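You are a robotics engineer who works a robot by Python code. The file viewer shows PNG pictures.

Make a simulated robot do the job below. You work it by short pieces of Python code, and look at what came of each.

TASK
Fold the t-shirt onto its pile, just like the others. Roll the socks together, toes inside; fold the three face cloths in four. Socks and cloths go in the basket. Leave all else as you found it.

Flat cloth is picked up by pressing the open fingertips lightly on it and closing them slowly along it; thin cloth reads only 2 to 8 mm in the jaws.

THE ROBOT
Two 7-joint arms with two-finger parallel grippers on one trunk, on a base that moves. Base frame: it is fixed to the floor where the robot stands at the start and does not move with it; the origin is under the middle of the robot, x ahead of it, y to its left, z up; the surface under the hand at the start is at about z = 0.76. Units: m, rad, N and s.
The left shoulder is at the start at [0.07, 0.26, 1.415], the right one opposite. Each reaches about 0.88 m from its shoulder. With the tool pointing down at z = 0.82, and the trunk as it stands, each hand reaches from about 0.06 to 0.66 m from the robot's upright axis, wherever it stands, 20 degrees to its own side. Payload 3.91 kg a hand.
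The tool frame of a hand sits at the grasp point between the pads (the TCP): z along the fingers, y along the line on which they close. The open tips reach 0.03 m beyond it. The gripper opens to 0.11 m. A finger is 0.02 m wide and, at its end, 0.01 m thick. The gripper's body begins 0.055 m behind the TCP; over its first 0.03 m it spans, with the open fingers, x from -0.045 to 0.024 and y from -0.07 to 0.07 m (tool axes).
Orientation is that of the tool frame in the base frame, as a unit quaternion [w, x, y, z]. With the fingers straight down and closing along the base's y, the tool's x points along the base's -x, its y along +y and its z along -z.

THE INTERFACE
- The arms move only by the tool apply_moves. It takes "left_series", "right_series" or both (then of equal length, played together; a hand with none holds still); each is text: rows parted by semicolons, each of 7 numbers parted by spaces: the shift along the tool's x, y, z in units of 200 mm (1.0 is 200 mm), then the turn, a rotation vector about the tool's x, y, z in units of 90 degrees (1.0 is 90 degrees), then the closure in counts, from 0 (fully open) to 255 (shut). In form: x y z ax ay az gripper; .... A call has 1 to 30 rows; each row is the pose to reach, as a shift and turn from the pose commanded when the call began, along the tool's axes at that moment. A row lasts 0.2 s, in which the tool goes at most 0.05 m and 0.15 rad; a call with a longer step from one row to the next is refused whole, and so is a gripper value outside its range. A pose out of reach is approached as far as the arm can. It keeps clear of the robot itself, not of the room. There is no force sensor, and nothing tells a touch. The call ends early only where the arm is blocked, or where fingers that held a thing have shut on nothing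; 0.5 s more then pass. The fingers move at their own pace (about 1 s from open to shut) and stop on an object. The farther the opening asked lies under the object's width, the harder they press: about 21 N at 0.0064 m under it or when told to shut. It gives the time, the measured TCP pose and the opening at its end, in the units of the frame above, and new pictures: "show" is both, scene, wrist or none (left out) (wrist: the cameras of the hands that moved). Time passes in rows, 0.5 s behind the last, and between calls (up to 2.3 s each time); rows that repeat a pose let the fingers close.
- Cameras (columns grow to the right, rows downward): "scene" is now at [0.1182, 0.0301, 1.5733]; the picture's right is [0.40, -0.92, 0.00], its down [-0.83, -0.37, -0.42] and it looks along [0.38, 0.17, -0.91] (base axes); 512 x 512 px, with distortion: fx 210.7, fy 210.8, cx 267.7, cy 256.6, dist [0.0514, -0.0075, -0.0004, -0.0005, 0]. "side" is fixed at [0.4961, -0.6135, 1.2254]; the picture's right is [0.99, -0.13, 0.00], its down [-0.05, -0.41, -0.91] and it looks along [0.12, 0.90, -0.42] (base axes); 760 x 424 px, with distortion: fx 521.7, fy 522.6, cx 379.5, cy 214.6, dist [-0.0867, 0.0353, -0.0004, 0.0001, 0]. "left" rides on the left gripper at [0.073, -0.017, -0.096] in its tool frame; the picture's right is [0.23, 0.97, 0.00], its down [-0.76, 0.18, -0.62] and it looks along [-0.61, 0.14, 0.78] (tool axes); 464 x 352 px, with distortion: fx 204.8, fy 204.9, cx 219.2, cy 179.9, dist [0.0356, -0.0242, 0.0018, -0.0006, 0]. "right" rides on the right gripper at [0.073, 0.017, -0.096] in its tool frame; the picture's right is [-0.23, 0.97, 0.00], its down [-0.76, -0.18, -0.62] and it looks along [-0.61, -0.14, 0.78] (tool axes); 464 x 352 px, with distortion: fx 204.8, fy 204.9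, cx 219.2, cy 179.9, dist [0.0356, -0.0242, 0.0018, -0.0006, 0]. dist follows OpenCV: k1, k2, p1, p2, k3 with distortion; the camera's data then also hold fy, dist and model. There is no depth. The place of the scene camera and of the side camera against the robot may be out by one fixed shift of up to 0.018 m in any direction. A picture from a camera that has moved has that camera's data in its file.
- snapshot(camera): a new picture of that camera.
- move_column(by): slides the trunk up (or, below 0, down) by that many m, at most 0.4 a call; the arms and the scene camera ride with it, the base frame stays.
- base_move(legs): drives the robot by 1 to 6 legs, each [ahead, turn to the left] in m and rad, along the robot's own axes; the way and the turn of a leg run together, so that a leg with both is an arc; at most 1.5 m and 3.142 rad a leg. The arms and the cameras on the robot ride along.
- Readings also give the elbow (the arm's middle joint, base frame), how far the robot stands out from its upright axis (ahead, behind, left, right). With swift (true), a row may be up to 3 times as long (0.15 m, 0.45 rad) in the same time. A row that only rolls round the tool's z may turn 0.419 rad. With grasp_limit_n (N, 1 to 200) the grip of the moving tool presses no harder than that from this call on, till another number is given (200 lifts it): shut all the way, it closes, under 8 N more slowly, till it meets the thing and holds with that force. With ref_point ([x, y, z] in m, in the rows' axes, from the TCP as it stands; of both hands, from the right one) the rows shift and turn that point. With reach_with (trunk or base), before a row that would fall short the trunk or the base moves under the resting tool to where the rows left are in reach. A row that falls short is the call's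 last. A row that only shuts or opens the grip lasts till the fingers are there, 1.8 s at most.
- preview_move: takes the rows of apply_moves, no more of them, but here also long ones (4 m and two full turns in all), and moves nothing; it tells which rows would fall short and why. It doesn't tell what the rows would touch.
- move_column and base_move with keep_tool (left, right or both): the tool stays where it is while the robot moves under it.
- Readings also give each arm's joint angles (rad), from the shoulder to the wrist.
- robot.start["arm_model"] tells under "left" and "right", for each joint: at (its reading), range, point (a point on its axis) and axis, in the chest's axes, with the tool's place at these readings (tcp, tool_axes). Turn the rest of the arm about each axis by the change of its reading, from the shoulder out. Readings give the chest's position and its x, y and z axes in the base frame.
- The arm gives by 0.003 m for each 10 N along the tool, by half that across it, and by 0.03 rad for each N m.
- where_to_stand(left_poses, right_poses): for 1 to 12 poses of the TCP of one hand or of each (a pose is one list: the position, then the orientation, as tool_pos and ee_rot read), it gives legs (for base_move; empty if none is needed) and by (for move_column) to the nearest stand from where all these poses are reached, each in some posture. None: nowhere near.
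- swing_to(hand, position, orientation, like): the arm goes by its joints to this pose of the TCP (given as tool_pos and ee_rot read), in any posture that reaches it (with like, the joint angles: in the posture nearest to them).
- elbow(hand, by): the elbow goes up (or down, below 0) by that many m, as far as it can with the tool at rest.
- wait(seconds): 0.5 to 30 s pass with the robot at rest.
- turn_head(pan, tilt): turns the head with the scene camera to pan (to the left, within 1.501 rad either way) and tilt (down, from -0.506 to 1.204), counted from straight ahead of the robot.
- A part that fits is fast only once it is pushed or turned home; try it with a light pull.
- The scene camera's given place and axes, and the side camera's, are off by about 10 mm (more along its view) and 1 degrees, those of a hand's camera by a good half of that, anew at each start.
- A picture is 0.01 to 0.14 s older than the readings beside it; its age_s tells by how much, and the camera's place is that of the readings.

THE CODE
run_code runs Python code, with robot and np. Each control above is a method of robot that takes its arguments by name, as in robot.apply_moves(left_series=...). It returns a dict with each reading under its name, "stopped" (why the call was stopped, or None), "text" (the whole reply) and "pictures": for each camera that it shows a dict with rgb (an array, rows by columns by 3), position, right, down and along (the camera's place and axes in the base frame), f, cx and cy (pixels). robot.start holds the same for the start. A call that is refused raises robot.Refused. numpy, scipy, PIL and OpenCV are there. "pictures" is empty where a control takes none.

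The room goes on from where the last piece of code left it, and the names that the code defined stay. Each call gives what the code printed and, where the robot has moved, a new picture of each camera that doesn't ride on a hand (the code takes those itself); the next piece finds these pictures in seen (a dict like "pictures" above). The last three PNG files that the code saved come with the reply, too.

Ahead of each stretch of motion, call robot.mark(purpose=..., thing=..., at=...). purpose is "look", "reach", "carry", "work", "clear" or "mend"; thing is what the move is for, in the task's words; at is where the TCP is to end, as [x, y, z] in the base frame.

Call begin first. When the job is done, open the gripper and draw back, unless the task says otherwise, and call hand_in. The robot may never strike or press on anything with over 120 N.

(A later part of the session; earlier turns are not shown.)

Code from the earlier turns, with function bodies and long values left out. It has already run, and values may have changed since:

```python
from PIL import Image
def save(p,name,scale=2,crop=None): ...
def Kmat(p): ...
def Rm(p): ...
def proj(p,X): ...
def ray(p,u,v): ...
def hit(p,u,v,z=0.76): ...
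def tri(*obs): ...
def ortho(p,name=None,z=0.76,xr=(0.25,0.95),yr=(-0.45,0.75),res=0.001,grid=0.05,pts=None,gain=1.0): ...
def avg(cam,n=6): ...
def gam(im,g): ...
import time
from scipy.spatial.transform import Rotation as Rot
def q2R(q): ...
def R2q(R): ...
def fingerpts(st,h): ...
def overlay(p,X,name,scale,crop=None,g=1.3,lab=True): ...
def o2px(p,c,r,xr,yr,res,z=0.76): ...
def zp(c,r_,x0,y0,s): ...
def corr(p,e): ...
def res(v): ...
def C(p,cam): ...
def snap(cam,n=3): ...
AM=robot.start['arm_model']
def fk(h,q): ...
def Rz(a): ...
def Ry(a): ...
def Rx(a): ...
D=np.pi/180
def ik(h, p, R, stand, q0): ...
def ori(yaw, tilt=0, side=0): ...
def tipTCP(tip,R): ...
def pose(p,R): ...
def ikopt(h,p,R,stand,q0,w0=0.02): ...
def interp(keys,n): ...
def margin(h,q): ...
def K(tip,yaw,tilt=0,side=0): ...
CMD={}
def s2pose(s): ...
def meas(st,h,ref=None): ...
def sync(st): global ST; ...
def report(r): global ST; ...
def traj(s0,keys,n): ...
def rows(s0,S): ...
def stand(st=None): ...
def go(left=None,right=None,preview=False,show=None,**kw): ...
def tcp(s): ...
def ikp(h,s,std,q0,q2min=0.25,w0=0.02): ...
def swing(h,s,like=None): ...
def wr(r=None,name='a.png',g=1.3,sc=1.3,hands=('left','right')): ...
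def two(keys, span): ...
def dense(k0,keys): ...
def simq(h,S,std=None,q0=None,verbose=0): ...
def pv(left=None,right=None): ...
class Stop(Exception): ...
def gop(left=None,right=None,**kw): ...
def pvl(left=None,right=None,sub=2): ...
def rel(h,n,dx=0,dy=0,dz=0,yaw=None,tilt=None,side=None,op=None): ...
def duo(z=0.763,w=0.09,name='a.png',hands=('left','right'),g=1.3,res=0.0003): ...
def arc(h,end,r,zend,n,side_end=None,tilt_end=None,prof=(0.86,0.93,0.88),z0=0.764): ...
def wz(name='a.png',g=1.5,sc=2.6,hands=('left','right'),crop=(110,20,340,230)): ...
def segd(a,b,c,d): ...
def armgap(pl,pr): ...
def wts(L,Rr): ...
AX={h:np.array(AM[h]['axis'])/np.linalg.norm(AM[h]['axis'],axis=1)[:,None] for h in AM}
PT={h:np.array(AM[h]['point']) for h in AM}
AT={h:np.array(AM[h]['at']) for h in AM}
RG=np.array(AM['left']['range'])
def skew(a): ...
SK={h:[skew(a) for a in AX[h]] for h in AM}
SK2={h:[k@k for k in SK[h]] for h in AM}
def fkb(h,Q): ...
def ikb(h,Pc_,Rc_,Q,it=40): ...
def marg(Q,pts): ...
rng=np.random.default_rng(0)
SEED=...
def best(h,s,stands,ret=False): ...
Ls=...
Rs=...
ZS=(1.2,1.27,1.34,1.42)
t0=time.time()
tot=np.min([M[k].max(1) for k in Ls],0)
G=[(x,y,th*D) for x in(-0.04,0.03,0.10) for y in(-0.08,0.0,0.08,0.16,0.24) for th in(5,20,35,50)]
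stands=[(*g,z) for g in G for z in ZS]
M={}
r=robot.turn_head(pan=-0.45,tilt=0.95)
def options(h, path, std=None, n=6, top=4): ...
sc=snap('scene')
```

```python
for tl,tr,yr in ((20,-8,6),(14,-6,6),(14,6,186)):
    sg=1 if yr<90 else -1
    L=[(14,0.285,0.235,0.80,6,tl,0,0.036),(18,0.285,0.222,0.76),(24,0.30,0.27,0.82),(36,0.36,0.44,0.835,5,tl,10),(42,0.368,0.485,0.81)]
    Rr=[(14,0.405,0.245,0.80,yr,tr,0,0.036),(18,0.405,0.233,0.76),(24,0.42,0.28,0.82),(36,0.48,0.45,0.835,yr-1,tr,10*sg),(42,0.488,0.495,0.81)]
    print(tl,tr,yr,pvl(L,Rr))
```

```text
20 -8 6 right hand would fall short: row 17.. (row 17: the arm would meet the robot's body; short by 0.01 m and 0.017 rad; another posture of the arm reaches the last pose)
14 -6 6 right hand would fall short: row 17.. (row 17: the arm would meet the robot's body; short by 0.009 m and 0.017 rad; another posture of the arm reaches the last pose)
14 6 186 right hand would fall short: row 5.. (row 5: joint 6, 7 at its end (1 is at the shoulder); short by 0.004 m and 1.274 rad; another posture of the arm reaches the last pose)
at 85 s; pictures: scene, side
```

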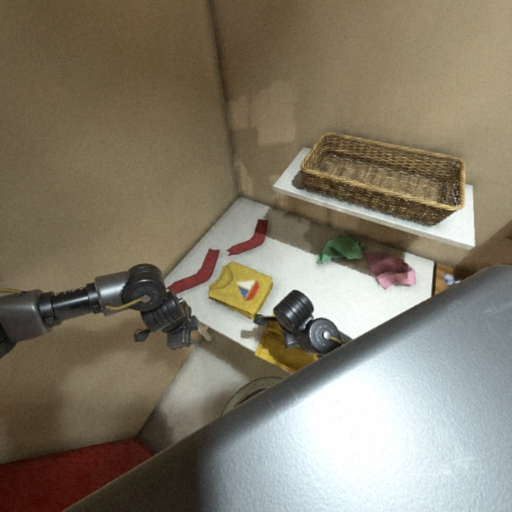

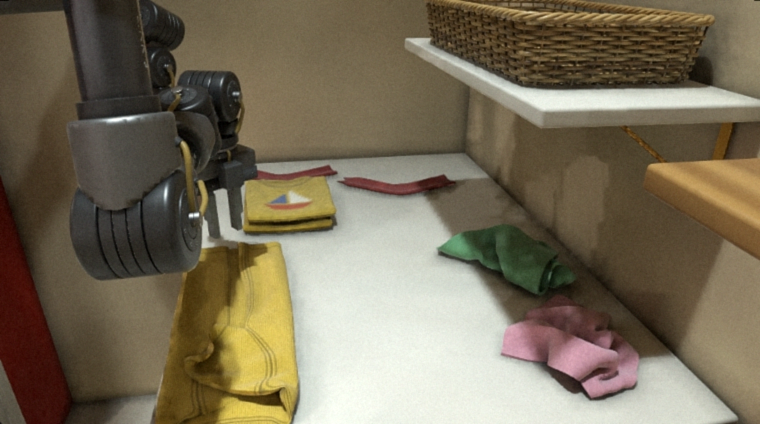

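```python
for tr2,sr,zz in ((-15,10,0.835),(-22,10,0.835),(-15,0,0.825),(-10,20,0.825),(-6,-5,0.825)):
    L=[(14,0.285,0.235,0.80,6,14,0,0.036),(18,0.285,0.222,0.76),(24,0.30,0.27,0.82),(36,0.36,0.44,zz,5,14,10),(42,0.368,0.485,0.81)]
    Rr=[(14,0.405,0.245,0.80,6,-8,0,0.036),(18,0.405,0.233,0.76),(24,0.42,0.28,0.82),(36,0.48,0.45,zz,5,tr2,sr),(42,0.488,0.495,0.81)]
    print(tr2,sr,zz,pvl(L,Rr))
```

```text
-15 10 0.835 right hand would fall short: row 17.. (row 17: the arm would meet the robot's body; short by 0.01 m and 0.017 rad; another posture of the arm reaches the last pose)
-22 10 0.835 every row is in reach
-15 0 0.825 right hand would fall short: row 21 (row 21: the arm is stretched; short by 0.007 m and 0.0 rad; the last pose is in reach with the trunk moved by -0.15 m)
-10 20 0.825 right hand would fall short: row 16.. (row 16: the arm would meet the robot's body; short by 0.032 m and 0.087 rad; another posture of the arm reaches the last pose)
-6 -5 0.825 right hand would fall short: row 21 (row 21: the arm is stretched; short by 0.006 m and 0.0 rad; the last pose is in reach with the trunk moved by -0.15 m)
at 85 s; pictures: scene, side
```

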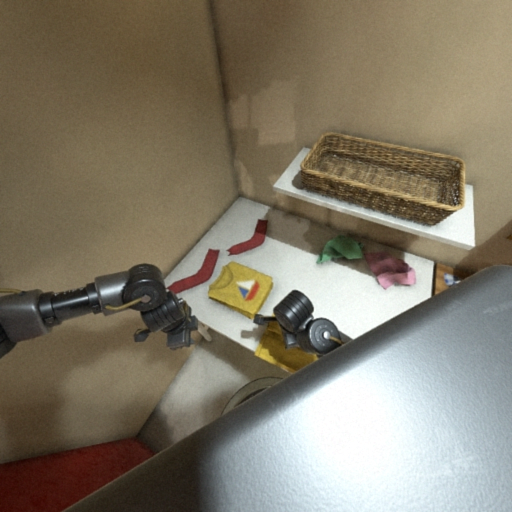

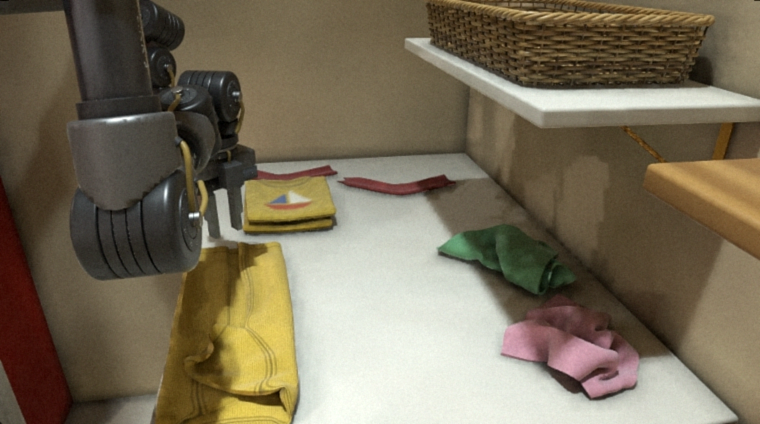

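```python
L=[(7,0.255,0.30,0.83,-20,7,0,0.036),(14,0.285,0.228,0.79,6,14,0,0.036)]
Rr=[(7,0.395,0.20,0.825,-20,-8,0,0.036),(14,0.403,0.238,0.79,6,-15,0,0.036)]
r=gop(L,Rr);duo(z=0.765,g=1.5);wr(name='b.png',g=1.5)
```

```text
t 88.7 stopped: None base [0.0485, 0.0266, 0.983] chest z 1.37
  left tip [ 0.2854  0.2282  0.7902  6.2482 14.146  -0.0822  0.0366] err mm [0.4 0.2 0.2] q [ 0.85 -0.1  -1.86  1.56 -1.09 -0.87  2.18] elb [0.078, 0.425, 1.118]
  right tip [  0.403    0.2383   0.79     5.9799 -14.9746  -0.2551   0.0365] err mm [0.  0.3 0. ] q [-0.01 -0.14 -0.01  1.71  0.22 -1.88  0.69] elb [0.277, -0.005, 0.995]
at 89 s; pictures: scene, side, a.png, b.png
```

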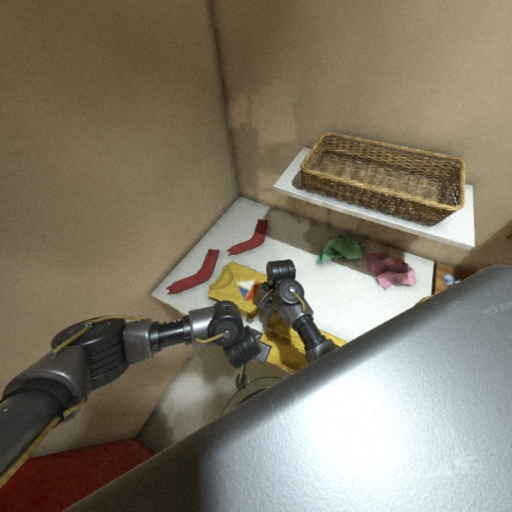

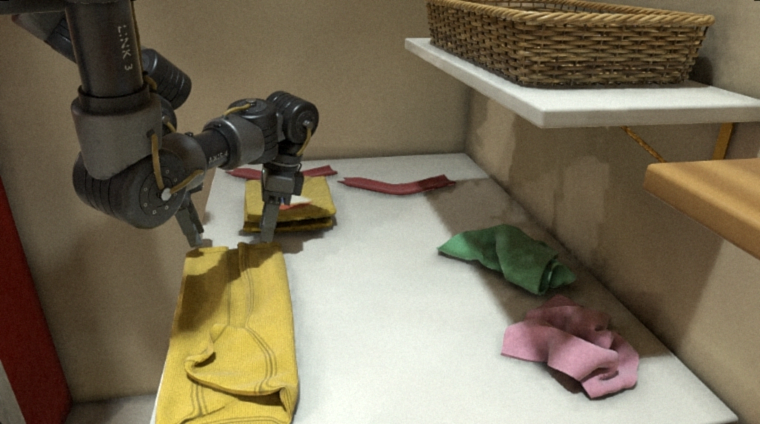

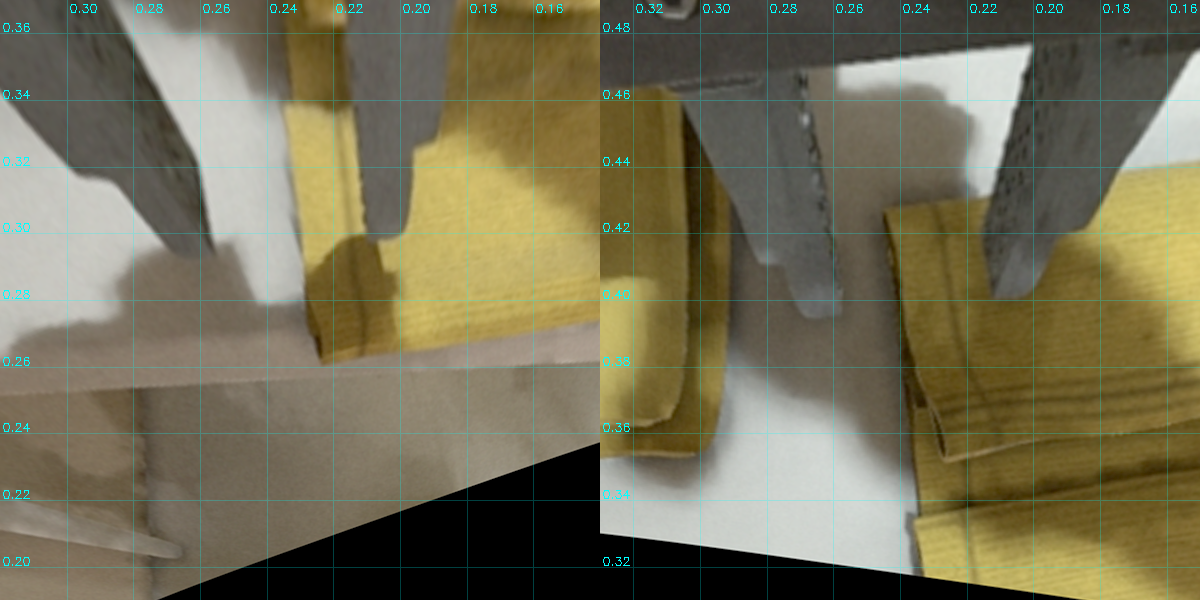

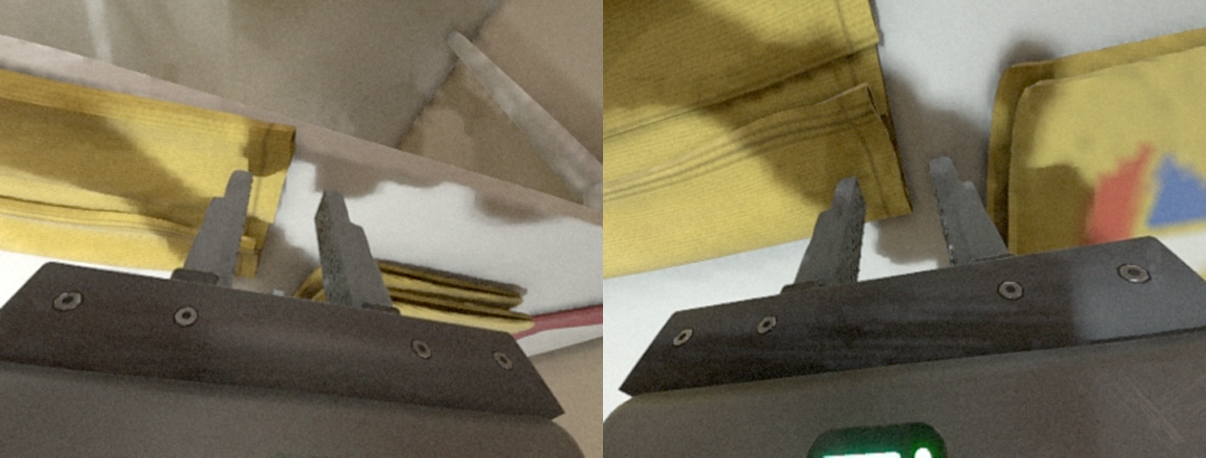

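```python
L=[(4,0.283,0.213,0.772,7,14,-6,0.04),(6,0.283,0.213,0.7628)];Rr=[(4,0.405,0.226,0.772,7,-15,-6,0.04),(6,0.405,0.226,0.7628)]
r=gop(L,Rr);wz('a.png',crop=(130,70,330,220),sc=3)
robot.mark(purpose="work",thing="the t-shirt",at=tcp(CMD['right']))
L=[(4,0.283,0.213,0.7635,7,14,-6,0.0),(5,0.283,0.213,0.764)];Rr=[(4,0.405,0.226,0.7635,7,-15,-6,0.0),(5,0.405,0.226,0.764)]
r=gop(L,Rr);wz('b.png',crop=(130,70,330,220),sc=3)
```

```text
t 90.1 stopped: None base [0.0485, 0.0266, 0.983] chest z 1.3701
  left tip [ 0.2831  0.2124  0.7648  7.1831 14.0427 -5.7444  0.0398] err mm [ 0.1 -0.6  2. ] q [ 0.81 -0.06 -1.88  1.5  -0.9  -0.78  2.  ] elb [0.06, 0.425, 1.105]
  right tip [  0.4052   0.2259   0.7657   6.8891 -15.0948  -5.6899   0.0393] err mm [ 0.2 -0.1  2.9] q [ 0.01 -0.09 -0.06  1.6   0.21 -1.86  0.72] elb [0.293, -0.006, 0.994]
t 93.0 stopped: None base [0.0485, 0.0266, 0.983] chest z 1.3699
  left tip [ 0.2832  0.2112  0.7653  7.0564 14.25   -6.4404  0.0063] err mm [ 0.2 -1.8  1.3] q [ 0.81 -0.05 -1.88  1.51 -0.88 -0.78  1.99] elb [0.058, 0.427, 1.104]
  right tip [  0.4053   0.2254   0.7661   6.8308 -15.0056  -6.1653   0.005 ] err mm [ 0.3 -0.6  2.1] q [ 0.01 -0.09 -0.07  1.6   0.21 -1.87  0.73] elb [0.295, -0.006, 0.994]
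at 93 s; pictures: scene, side, a.png, b.png
```

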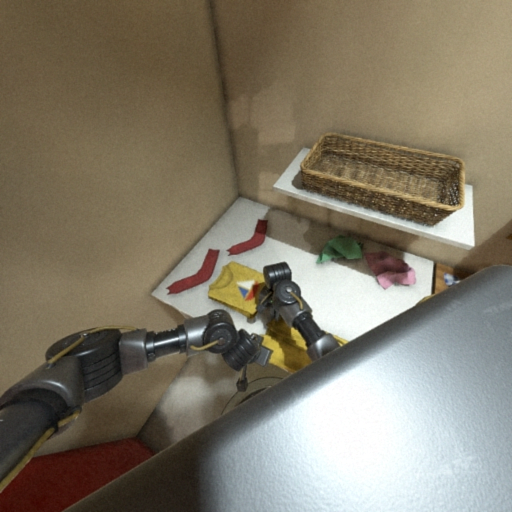

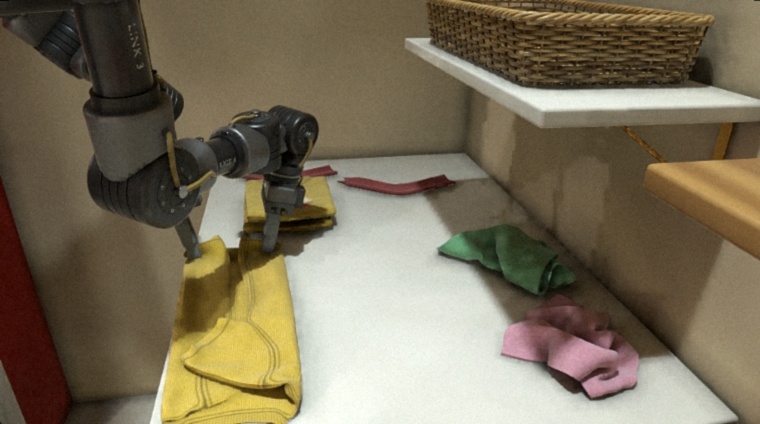

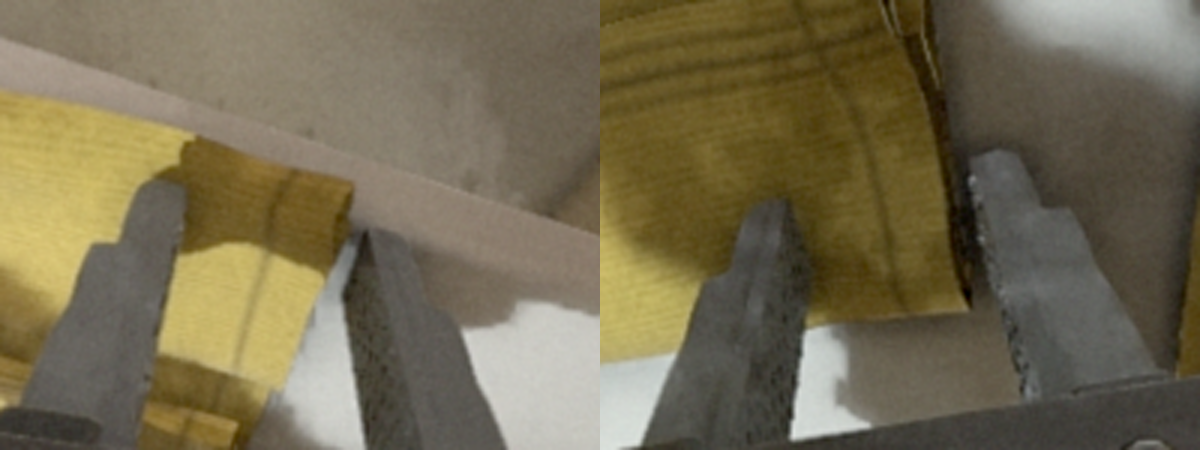

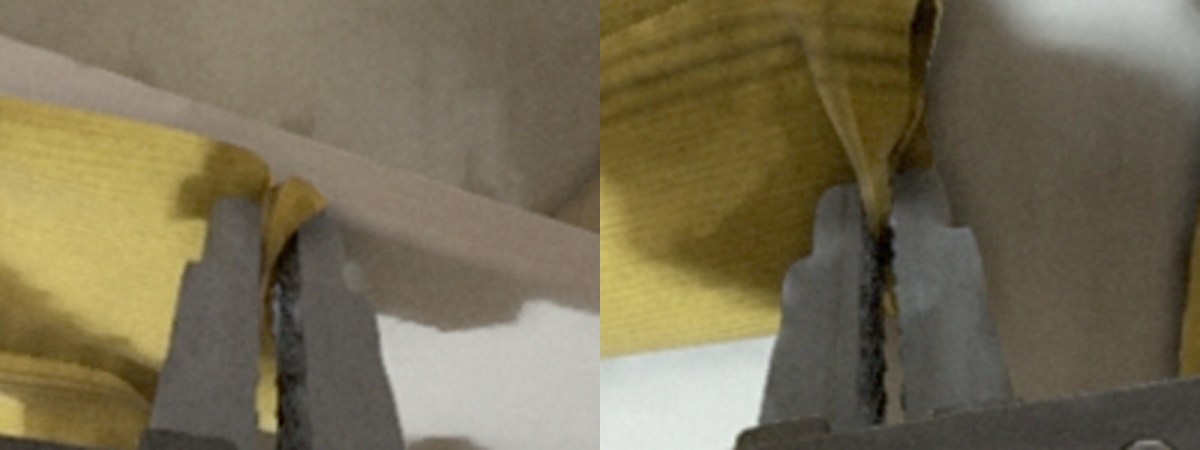

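```python
robot.mark(purpose="carry",thing="the t-shirt",at=[0.494,0.485,0.84])
L=[(7,0.296,0.235,0.825,6,14,0,0.0)];Rr=[(7,0.418,0.248,0.825,6,-16,0,0.0)]
r=gop(L,Rr);wz('a.png',crop=(90,20,370,230),sc=2.2)
```

```text
t 94.8 stopped: None base [0.0485, 0.0265, 0.983] chest z 1.3692
  left tip [ 0.2963  0.2345  0.8251  5.9259 14.1367 -0.2729  0.006 ] err mm [ 0.3 -0.5  0.1] q [ 0.9  -0.12 -1.78  1.61 -1.24 -0.84  2.29] elb [0.091, 0.431, 1.134]
  right tip [  0.4183   0.2478   0.8251   5.7391 -16.0175  -0.3505   0.0048] err mm [ 0.3 -0.2  0.1] q [ 0.05 -0.12 -0.    1.76  0.22 -2.    0.69] elb [0.293, 0.01, 0.996]
at 95 s; pictures: scene, side, a.png
```

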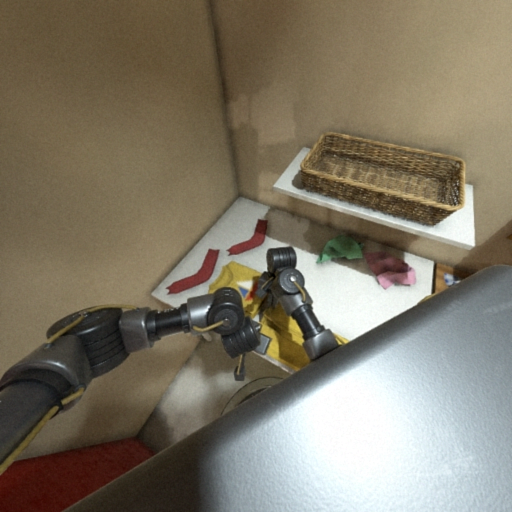

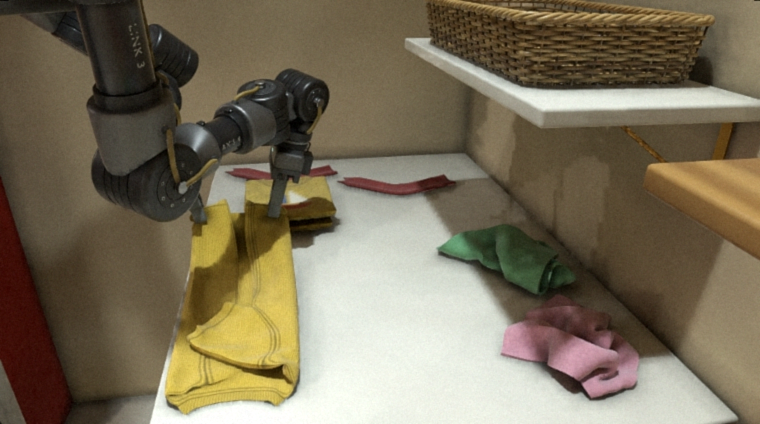

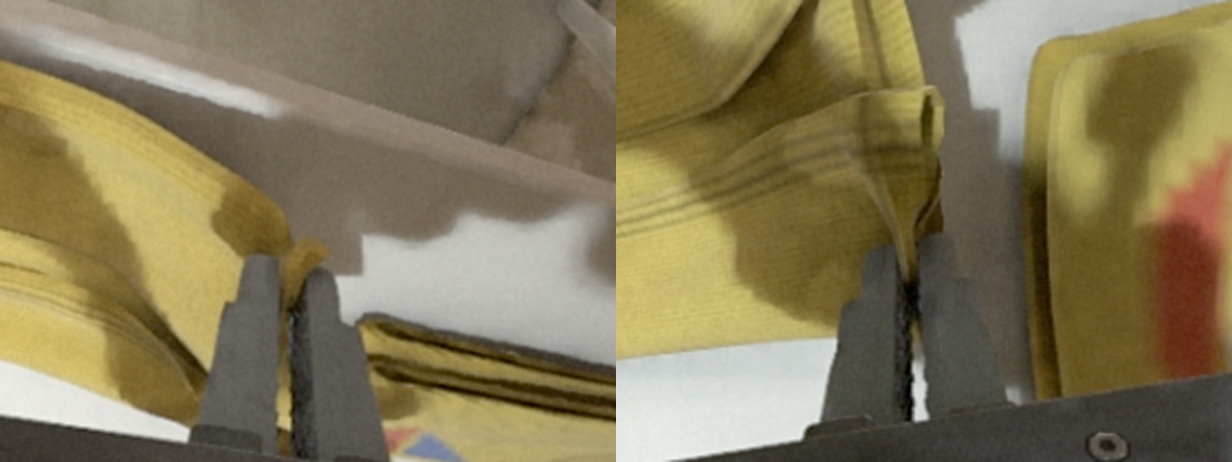

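```python
r=robot.move_column(by=0.045);sync(r);report(r)
for tr2,sr,ye in ((-22,10,0.45),(-22,5,0.45),(-26,10,0.45),(-26,15,0.45)):
    L=[(8,0.335,0.33,0.875,5.5,14,6),(16,0.372,ye-0.01,0.865,5,14,8)];Rr=[(8,0.457,0.342,0.875,5.5,tr2*0.9,sr*0.8),(16,0.494,ye,0.865,5,tr2,sr)]
    print(tr2,sr,pv(L,Rr))
```

```text
t 96.2 stopped: None base [0.0485, 0.0266, 0.983] chest z 1.4141
  left tip [ 0.2968  0.2349  0.8702  5.9259 14.1367 -0.2729  0.006 ] err mm [0. 0. 0.] q [ 0.91 -0.12 -1.79  1.61 -1.24 -0.84  2.29] elb [0.092, 0.431, 1.179]
  right tip [  0.4182   0.2478   0.8698   5.7391 -16.0175  -0.3505   0.0048] err mm [0. 0. 0.] q [ 0.05 -0.13  0.    1.76  0.21 -2.    0.7 ] elb [0.292, 0.011, 1.041]
-22 10 every row is in reach
-22 5 every row is in reach
-26 10 every row is in reach
-26 15 right hand would fall short: row 7 (row 7: the arm would meet the robot's body; short by 0.014 m and 0.035 rad; another posture of the arm reaches the last pose)
at 96 s; pictures: scene, side
```

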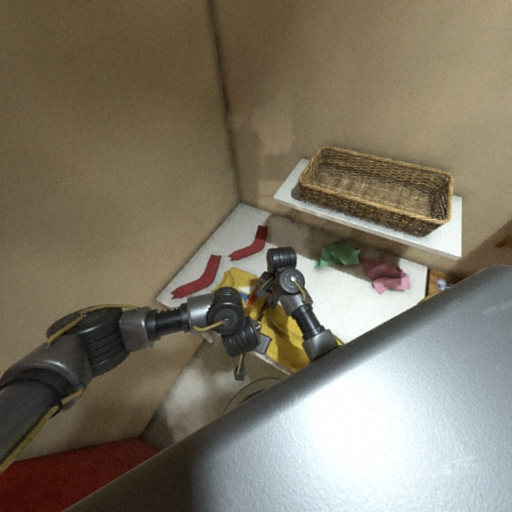

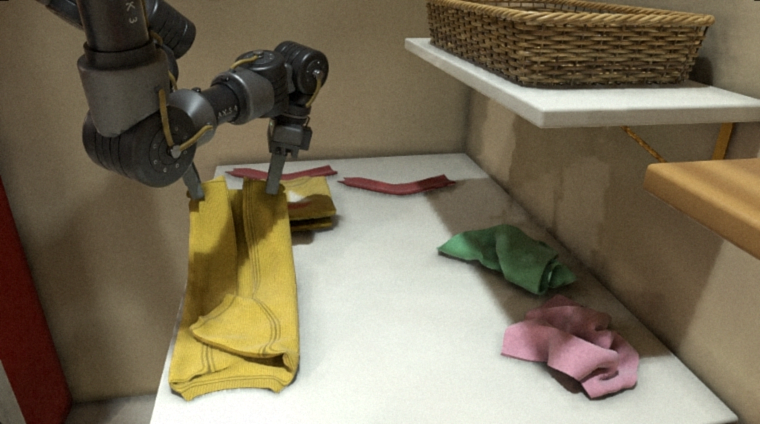

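```python
ks=[(6,0.425,0.272,0.872,-2,14,-18,2),(12,0.468,0.325,0.872,-4,14,-20,4),(19,0.455,0.395,0.87,1,14,-22,5),(25,0.436,0.445,0.865,4.5,14,-22,5)]
L,Rr=two(dense((0,0.3575,0.2413,0.87,5.9,14,-16,0),ks),0.1222)
r=gop(L,Rr)
sc=snap('scene');sdp=snap('side')
k5=dict(z=0.765,xr=(0.25,0.62),yr=(-0.05,0.58),res=0.001)
Image.fromarray(np.hstack([ortho(sc,**k5),ortho(sdp,**k5)])).save('b.png')
```

```text
t 101.9 stopped: None base [0.0485, 0.0265, 0.983] chest z 1.415
  left tip [ 0.3738  0.4401  0.8658  4.4463 13.8922  5.2348  0.006 ] err mm [-1.2 -0.1  0.8] q [ 1.09 -0.05 -1.76  1.12 -0.97 -0.49  1.72] elb [0.094, 0.48, 1.237]
  right tip [  0.4962   0.4497   0.8665   4.6853 -21.9623   5.4675   0.0047] err mm [-0.7 -0.1  1.5] q [ 0.7  -0.2   0.29  0.76  0.24 -1.61  0.61] elb [0.395, 0.2, 1.15]
at 102 s; pictures: scene, side, b.png
```

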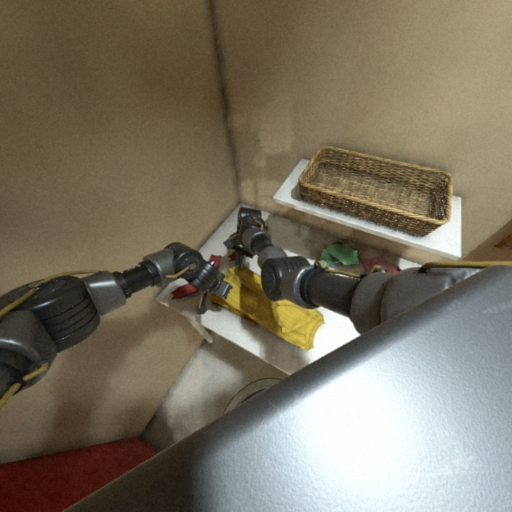

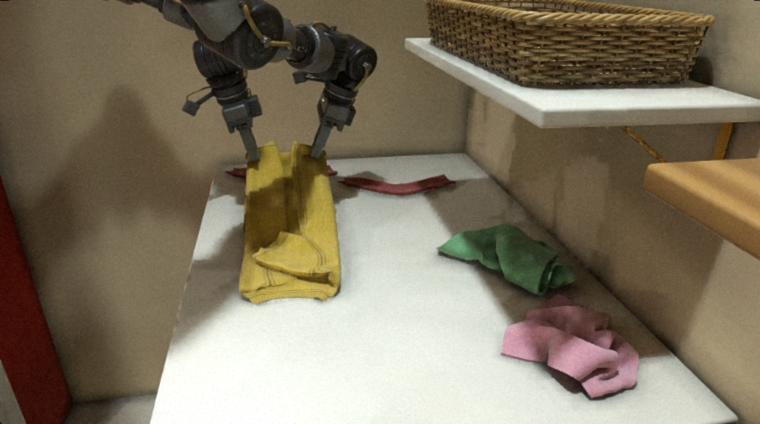

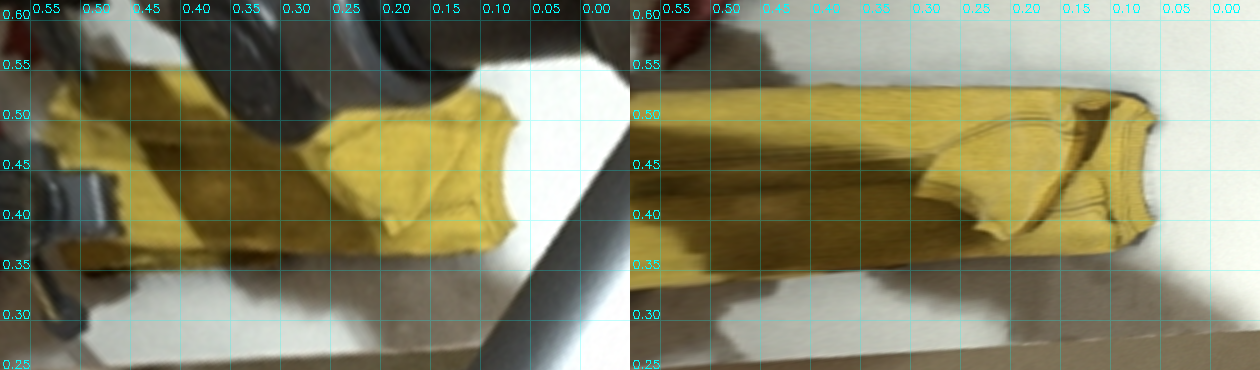

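```python
r=robot.move_column(by=-0.04);sync(r);report(r)
for sr in (0,5,10):
    ks=[(7,0.433,0.478,0.813,4.5,14,-22,sr)]
    L,Rr=two(dense((0,0.435,0.445,CMD['left'][2],4.5,14,-22,5),ks),0.1222)
    t=pv(L,Rr);print(sr,t)
    if t.startswith('every'): break
r=gop(L,Rr);wz('a.png',crop=(60,0,400,230),sc=1.8)
```

```text
t 103.1 stopped: None base [0.0485, 0.0266, 0.983] chest z 1.3753
  left tip [ 0.374   0.4405  0.8261  4.4463 13.8922  5.2348  0.006 ] err mm [0. 0. 0.] q [ 1.1  -0.05 -1.77  1.12 -0.97 -0.49  1.72] elb [0.095, 0.48, 1.198]
  right tip [  0.4963   0.4499   0.8273   4.6853 -21.9623   5.4675   0.0047] err mm [0. 0. 0.] q [ 0.7  -0.2   0.29  0.76  0.25 -1.61  0.6 ] elb [0.396, 0.2, 1.111]
0 right hand would fall short: row 5.. (row 5: the arm is stretched; short by 0.005 m and 0.017 rad; the last pose is in reach with the trunk moved by -0.05 m)
5 every row is in reach
t 105.2 stopped: None base [0.0485, 0.0265, 0.983] chest z 1.3753
  left tip [ 0.3722  0.4731  0.8128  4.3485 13.7703  5.136   0.006 ] err mm [ 0.1 -0.1 -0.2] q [ 1.09 -0.04 -1.78  1.01 -0.91 -0.42  1.62] elb [0.091, 0.483, 1.196]
  right tip [  0.493    0.4812   0.8139   4.4531 -21.7442   4.9423   0.0047] err mm [-1.  -1.6  0.9] q [ 0.93 -0.14  0.36  0.24  0.13 -1.32  0.73] elb [0.443, 0.234, 1.173]
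at 105 s; pictures: scene, side, a.png
```

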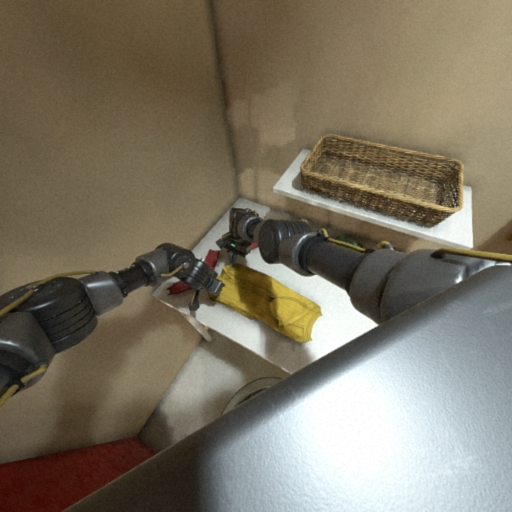

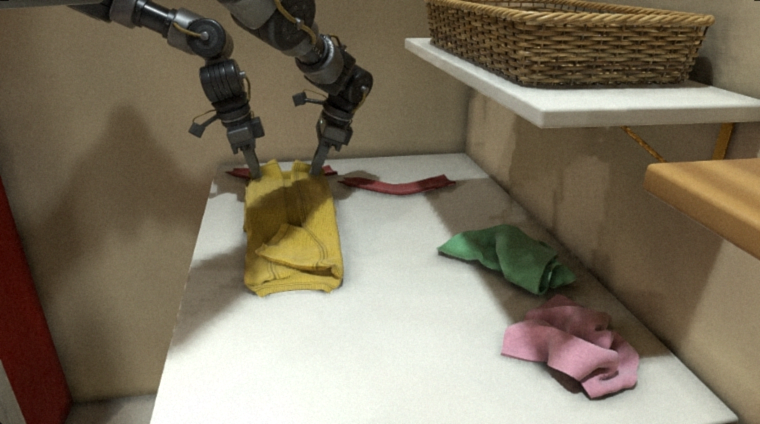

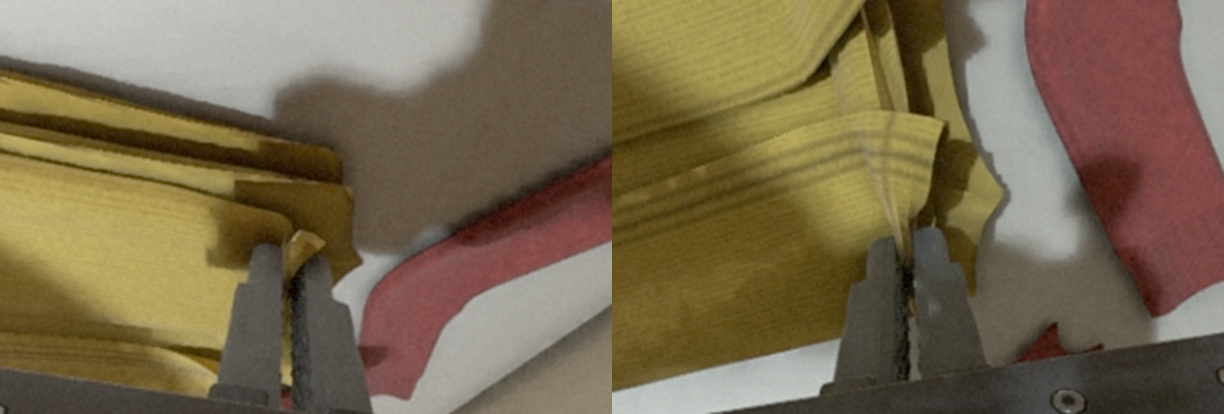

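```python
robot.mark(purpose="clear",thing="the t-shirt",at=[0.49,0.43,0.90])
L=[rel('left',3,0,0.002,-0.002,op=0.04),rel('left',4,0,0.002,-0.001),rel('left',8,-0.002,-0.004,0.04),rel('left',12,-0.005,-0.05,0.06)]
Rr=[rel('right',3,0,-0.001,0.0,op=0.04),rel('right',4,0,-0.001,0.001),rel('right',8,0.002,-0.004,0.04),rel('right',12,0.005,-0.05,0.06)]
r=gop(L,Rr);wz('a.png',crop=(0,0,464,260),sc=1.4)
sc=snap('scene');sdp=snap('side')
save(gam(sdp['rgb'],1.3),'b.png',5,(215,150,375,310))
```

```text
t 108.3 stopped: None base [0.0485, 0.0266, 0.983] chest z 1.3746
  left tip [ 0.3669  0.4232  0.8729  4.3485 13.7703  5.136   0.0399] err mm [-0.2  0.  -0.1] q [ 1.15 -0.02 -1.71  1.31 -1.12 -0.54  1.9 ] elb [0.093, 0.496, 1.218]
  right tip [  0.498    0.4331   0.8725   4.6388 -21.9735   5.2254   0.04  ] err mm [-0.9  0.3 -0.5] q [ 0.62 -0.21  0.3   1.06  0.01 -1.83  0.82] elb [0.38, 0.183, 1.089]
at 108 s; pictures: scene, side, a.png, b.png
```

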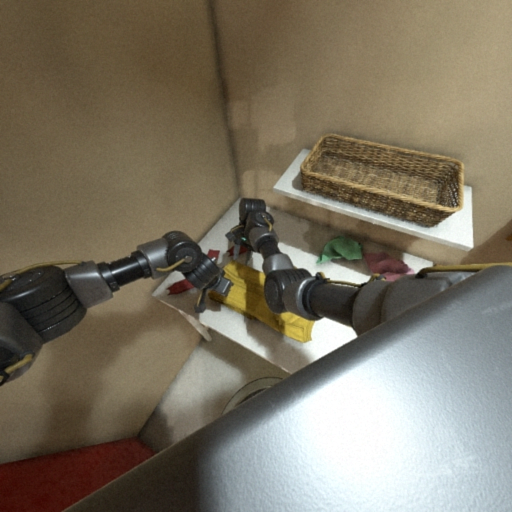

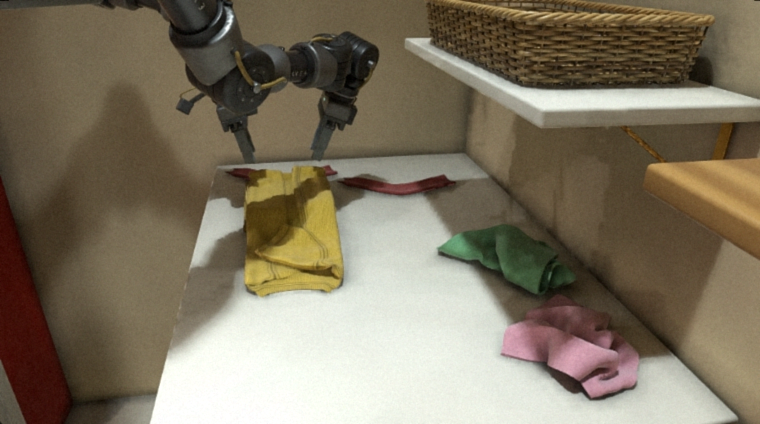

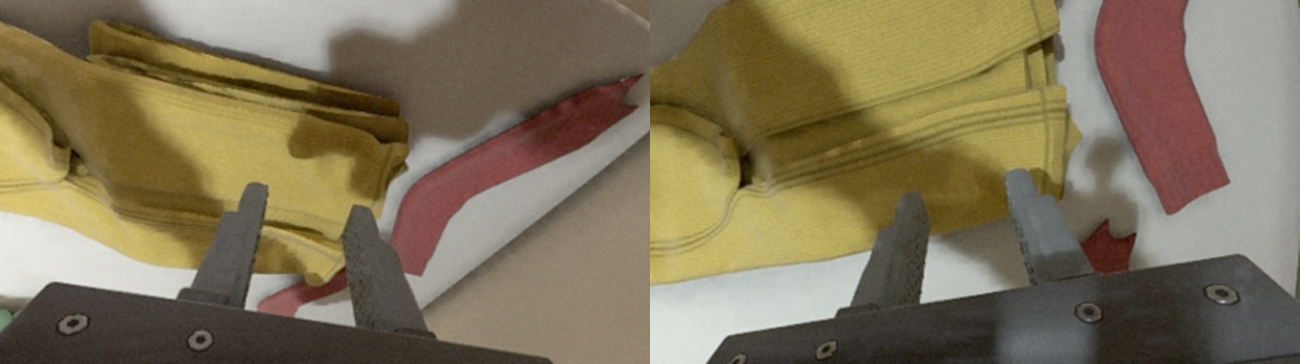

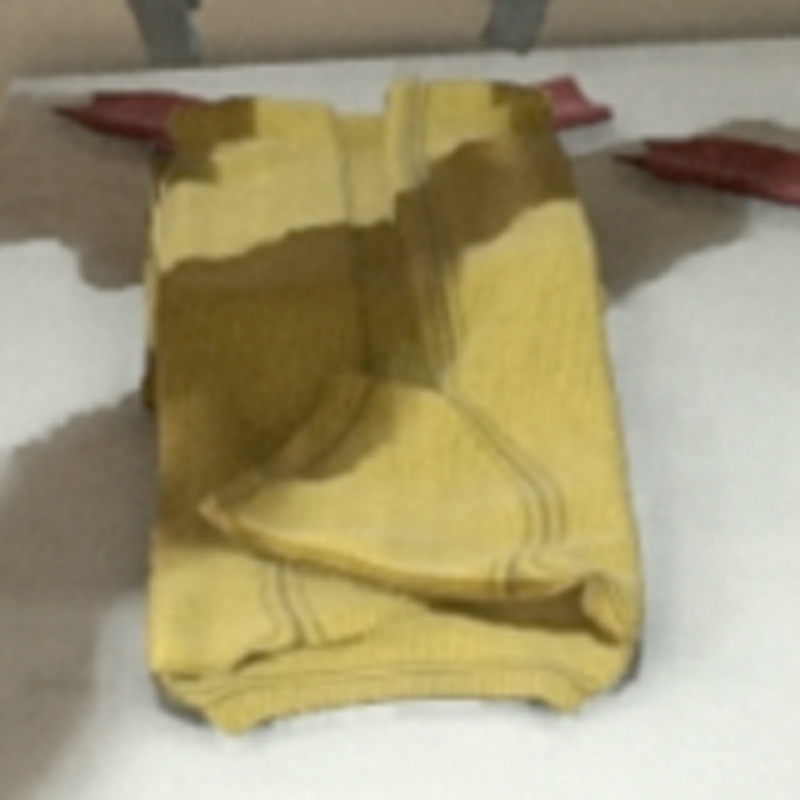

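```python
sdp=snap('side',6);sc=snap('scene',6)
k6=dict(z=0.764,xr=(0.34,0.56),yr=(0.04,0.26),res=0.0004,grid=0.02,gain=1.2)
Image.fromarray(np.hstack([ortho(sc,**k6),ortho(sdp,**k6)])).save('a.png')
pr=snap('right');ortho(pr,'b.png',z=0.805,xr=(0.32,0.56),yr=(0.26,0.58),res=0.0005,grid=0.02,gain=1.3)
Ls=dict(col=[0.385,0.095,0.76,3,12,0],mid=[0.385,0.2,0.87,3,14,10],apex=[0.38,0.29,0.98,4,14,20],down=[0.375,0.4,0.9,4,14,10],end=[0.372,0.49,0.825,5,14,-5])
Rs=dict(col=[0.51,0.10,0.76,3,-10,0],mid=[0.51,0.205,0.87,3,-10,10],apex=[0.505,0.30,0.98,4,-10,25],down=[0.5,0.41,0.9,4,-15,10],end=[0.496,0.5,0.825,5,-20,-5])
G=[(0.0485+d*np.cos(th*D),0.0265+d*np.sin(th*D),th*D) for th,d in((15,0),(22,0),(30,0),(38,0),(45,0),(56,0),(62,0),(56,0.05),(60,0.07))]
stands=[(*g,z) for g in G for z in ZS];M={}
for k in Ls: M[k]=np.minimum(best('left',Ls[k],stands),best('right',Rs[k],stands)).reshape(len(G),len(ZS))
for i in range(len(G)): print(np.round([G[i][0],G[i][1],G[i][2]/D],2),' '.join('%s %.2f@%.2f'%(k,M[k][i].max(),ZS[M[k][i].argmax()]) for k in Ls))
```

```text
[ 0.05  0.03 15.  ] col 0.07@1.42 mid 0.17@1.42 apex 0.12@1.42 down -0.36@1.34 end -0.48@1.20
[ 0.05  0.03 22.  ] col 0.21@1.42 mid 0.10@1.42 apex -0.23@1.42 down -0.29@1.20 end -0.42@1.20
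[ 0.05  0.03 30.  ] col 0.07@1.34 mid 0.10@1.34 apex -0.21@1.42 down 0.00@1.20 end -0.36@1.20
[ 0.05  0.03 38.  ] col -0.05@1.27 mid 0.12@1.34 apex 0.02@1.42 down 0.12@1.34 end -0.28@1.20
[ 0.05  0.03 45.  ] col -0.20@1.20 mid 0.00@1.42 apex 0.07@1.42 down 0.17@1.34 end -0.22@1.20
[ 0.05  0.03 56.  ] col -0.20@1.34 mid -0.20@1.27 apex -0.01@1.42 down 0.20@1.42 end 0.02@1.27
[ 0.05  0.03 62.  ] col -0.22@1.27 mid -0.20@1.42 apex -0.16@1.42 down 0.21@1.42 end 0.15@1.27
[ 0.08  0.07 56.  ] col -0.20@1.42 mid -0.21@1.27 apex 0.00@1.42 down 0.11@1.34 end 0.17@1.34
[ 0.08  0.09 60.  ] col -0.21@1.27 mid -0.20@1.34 apex -0.11@1.42 down 0.09@1.42 end 0.17@1.42
at 108 s; pictures: a.png, b.png
```

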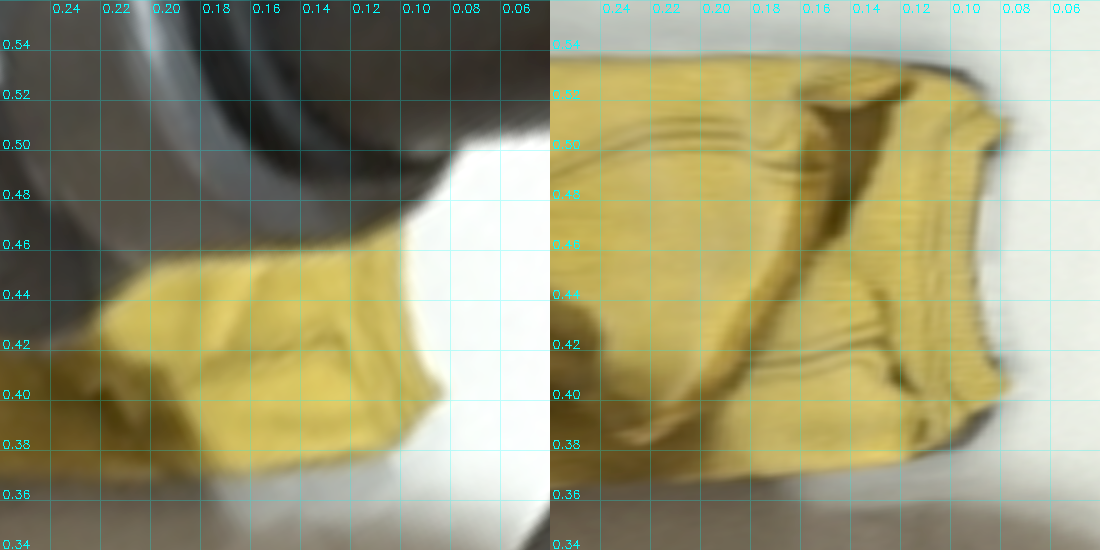

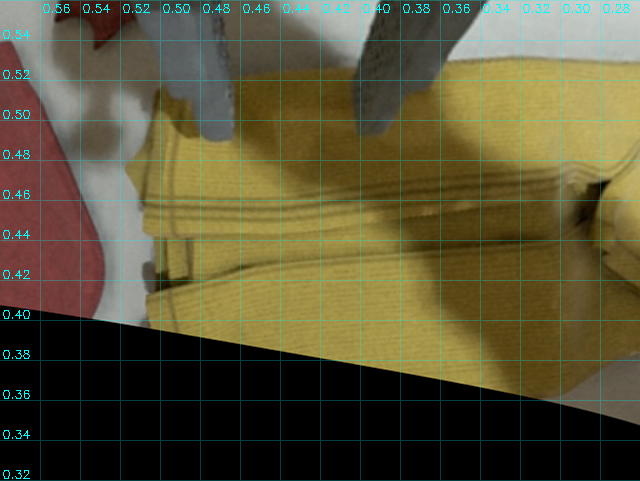

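```python
def after(legs,std=None):
    x,y,th,z=std or stand()
    for a_,t in legs:
        ch=a_*(np.sinc(t/2/np.pi));x+=ch*np.cos(th+t/2);y+=ch*np.sin(th+t/2);th+=t
    return (x,y,th,z)
def pre(s,new,old=None):
    # state to take now so that riding with the base to stand 'new' gives state s
    old=old or stand();s=np.array(s,float);dth=old[2]-new[2]
    p=Rz(dth)@np.array([s[0]-new[0],s[1]-new[1],0])
    s[0],s[1]=p[0]+old[0],p[1]+old[1];s[2]+=old[3]-new[3];s[3]+=dth/D;return s
legs=[[-0.03,-0.38]];new=after(legs);print(new)
sl=pre([0.394,0.115,0.84,0,12,0,0.028],new);sr=pre([0.518,0.115,0.84,0,-12,0,0.028],new);print(sl,sr)
robot.mark(purpose="reach",thing="the t-shirt",at=[0.518,0.10,0.79])
r=gop([(10,*sl)],[(10,*sr)])
r=robot.base_move(legs=legs);sync(r);report(r)
```

```text
(np.float64(0.02837509767733368), np.float64(0.008154519139697038), 0.603, 1.3746)
[ 0.3492  0.2642  0.84   21.7724 12.      0.      0.028 ] [  0.4644   0.3102   0.84    21.7724 -12.       0.       0.028 ]
t 110.9 stopped: None base [0.0485, 0.0266, 0.983] chest z 1.374
  left tip [ 0.3493  0.2638  0.8397 21.6653 11.9305  0.0546  0.0279] err mm [ 0.  -0.4 -0.3] q [ 0.94 -0.22 -1.7   1.36 -1.3  -0.77  2.45] elb [0.126, 0.411, 1.158]
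  right tip [  0.4651   0.3108   0.8397  21.7677 -11.9498  -0.157    0.029 ] err mm [ 0.7  0.6 -0.3] q [ 0.25 -0.15  0.09  1.54 -0.15 -1.96  0.71] elb [0.328, 0.077, 1.019]
t 113.8 stopped: None base [0.0291, 0.0062, 0.606] chest z 1.375
  left tip [ 0.3951  0.1119  0.8401 -0.3615 11.9336  0.1529  0.0279] err mm [0. 0. 0.] q [ 0.94 -0.22 -1.7   1.36 -1.29 -0.77  2.44] elb [0.242, 0.333, 1.159]
  right tip [  0.5192   0.1116   0.8394  -0.2329 -12.0479  -0.0246   0.029 ] err mm [0. 0. 0.] q [ 0.25 -0.11  0.    1.54  0.04 -1.96  0.61] elb [0.31, -0.063, 1.018]
at 114 s; pictures: scene, side
```

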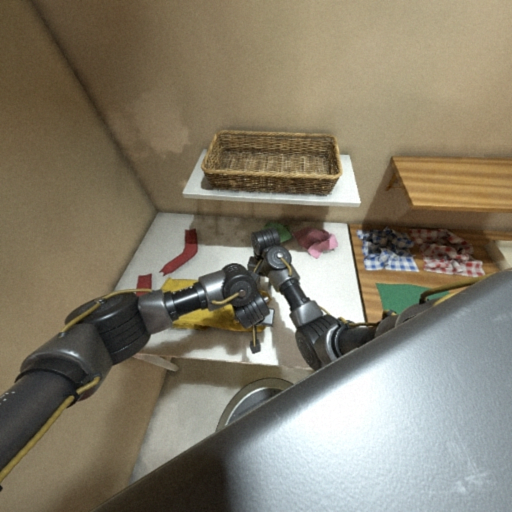

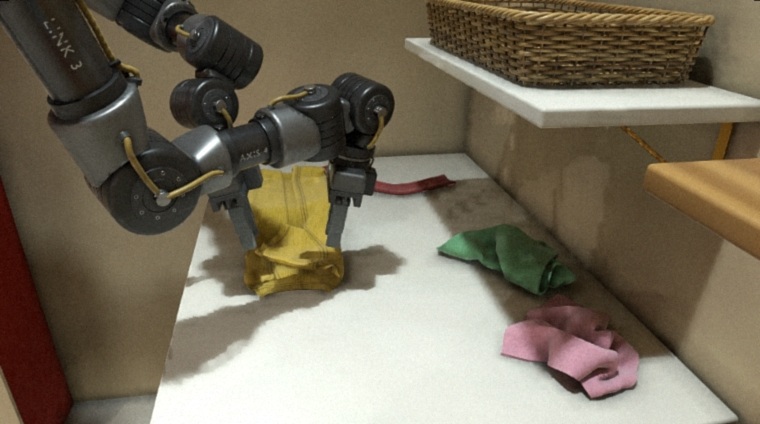

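```python
duo(z=0.764,g=1.4,w=0.07,res=0.00025)
for sa,tr,za in ((30,-12,0.97),(40,-8,0.97),(35,-18,0.96)):
    L=[(6,0.394,0.103,0.765,0,10,0),(10,0.393,0.125,0.80,0,12,5),(16,0.388,0.19,0.875,2,12,sa*0.55),(21,0.384,0.25,0.935,3,12,sa*0.9),(25,0.38,0.305,za,4,12,sa),(32,0.374,0.40,0.91,4,12,sa*0.6)]
    Rr=[(6,0.518,0.103,0.765,0,-10,0),(10,0.517,0.125,0.80,0,-12,5),(16,0.512,0.194,0.875,2,tr,sa*0.55),(21,0.508,0.256,0.935,3,tr,sa*0.9),(25,0.504,0.313,za,4,tr,sa),(32,0.498,0.409,0.91,4,tr-6,sa*0.6)]
    print(sa,tr,pvl(L,Rr))
```

```text
30 -12 left hand would fall short: row 9.. (row 9: joint 5, 7 at its end (1 is at the shoulder); short by 0.011 m and 0.035 rad; another posture of the arm reaches the last pose)
right hand would fall short: row 8.. (row 8: the arm would meet the robot's body; short by 0.009 m and 0.017 rad; another posture of the arm reaches the last pose)
40 -8 left hand would fall short: row 8.. (row 8: the arm would meet the robot's body; short by 0.017 m and 0.052 rad; another posture of the arm reaches the last pose)
right hand would fall short: row 7.. (row 7: the arm would meet the other arm; short by 0.007 m and 0.017 rad; another posture of the arm reaches the last pose)
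35 -18 left hand would fall short: row 9.. (row 9: joint 2, 5, 7 at its end (1 is at the shoulder); short by 0.023 m and 0.07 rad; another posture of the arm reaches the last pose)
right hand would fall short: row 7.. (row 7: the arm would meet the robot's body; short by 0.02 m and 0.052 rad; another posture of the arm reaches the last pose)
at 114 s; pictures: scene, side, a.png
```

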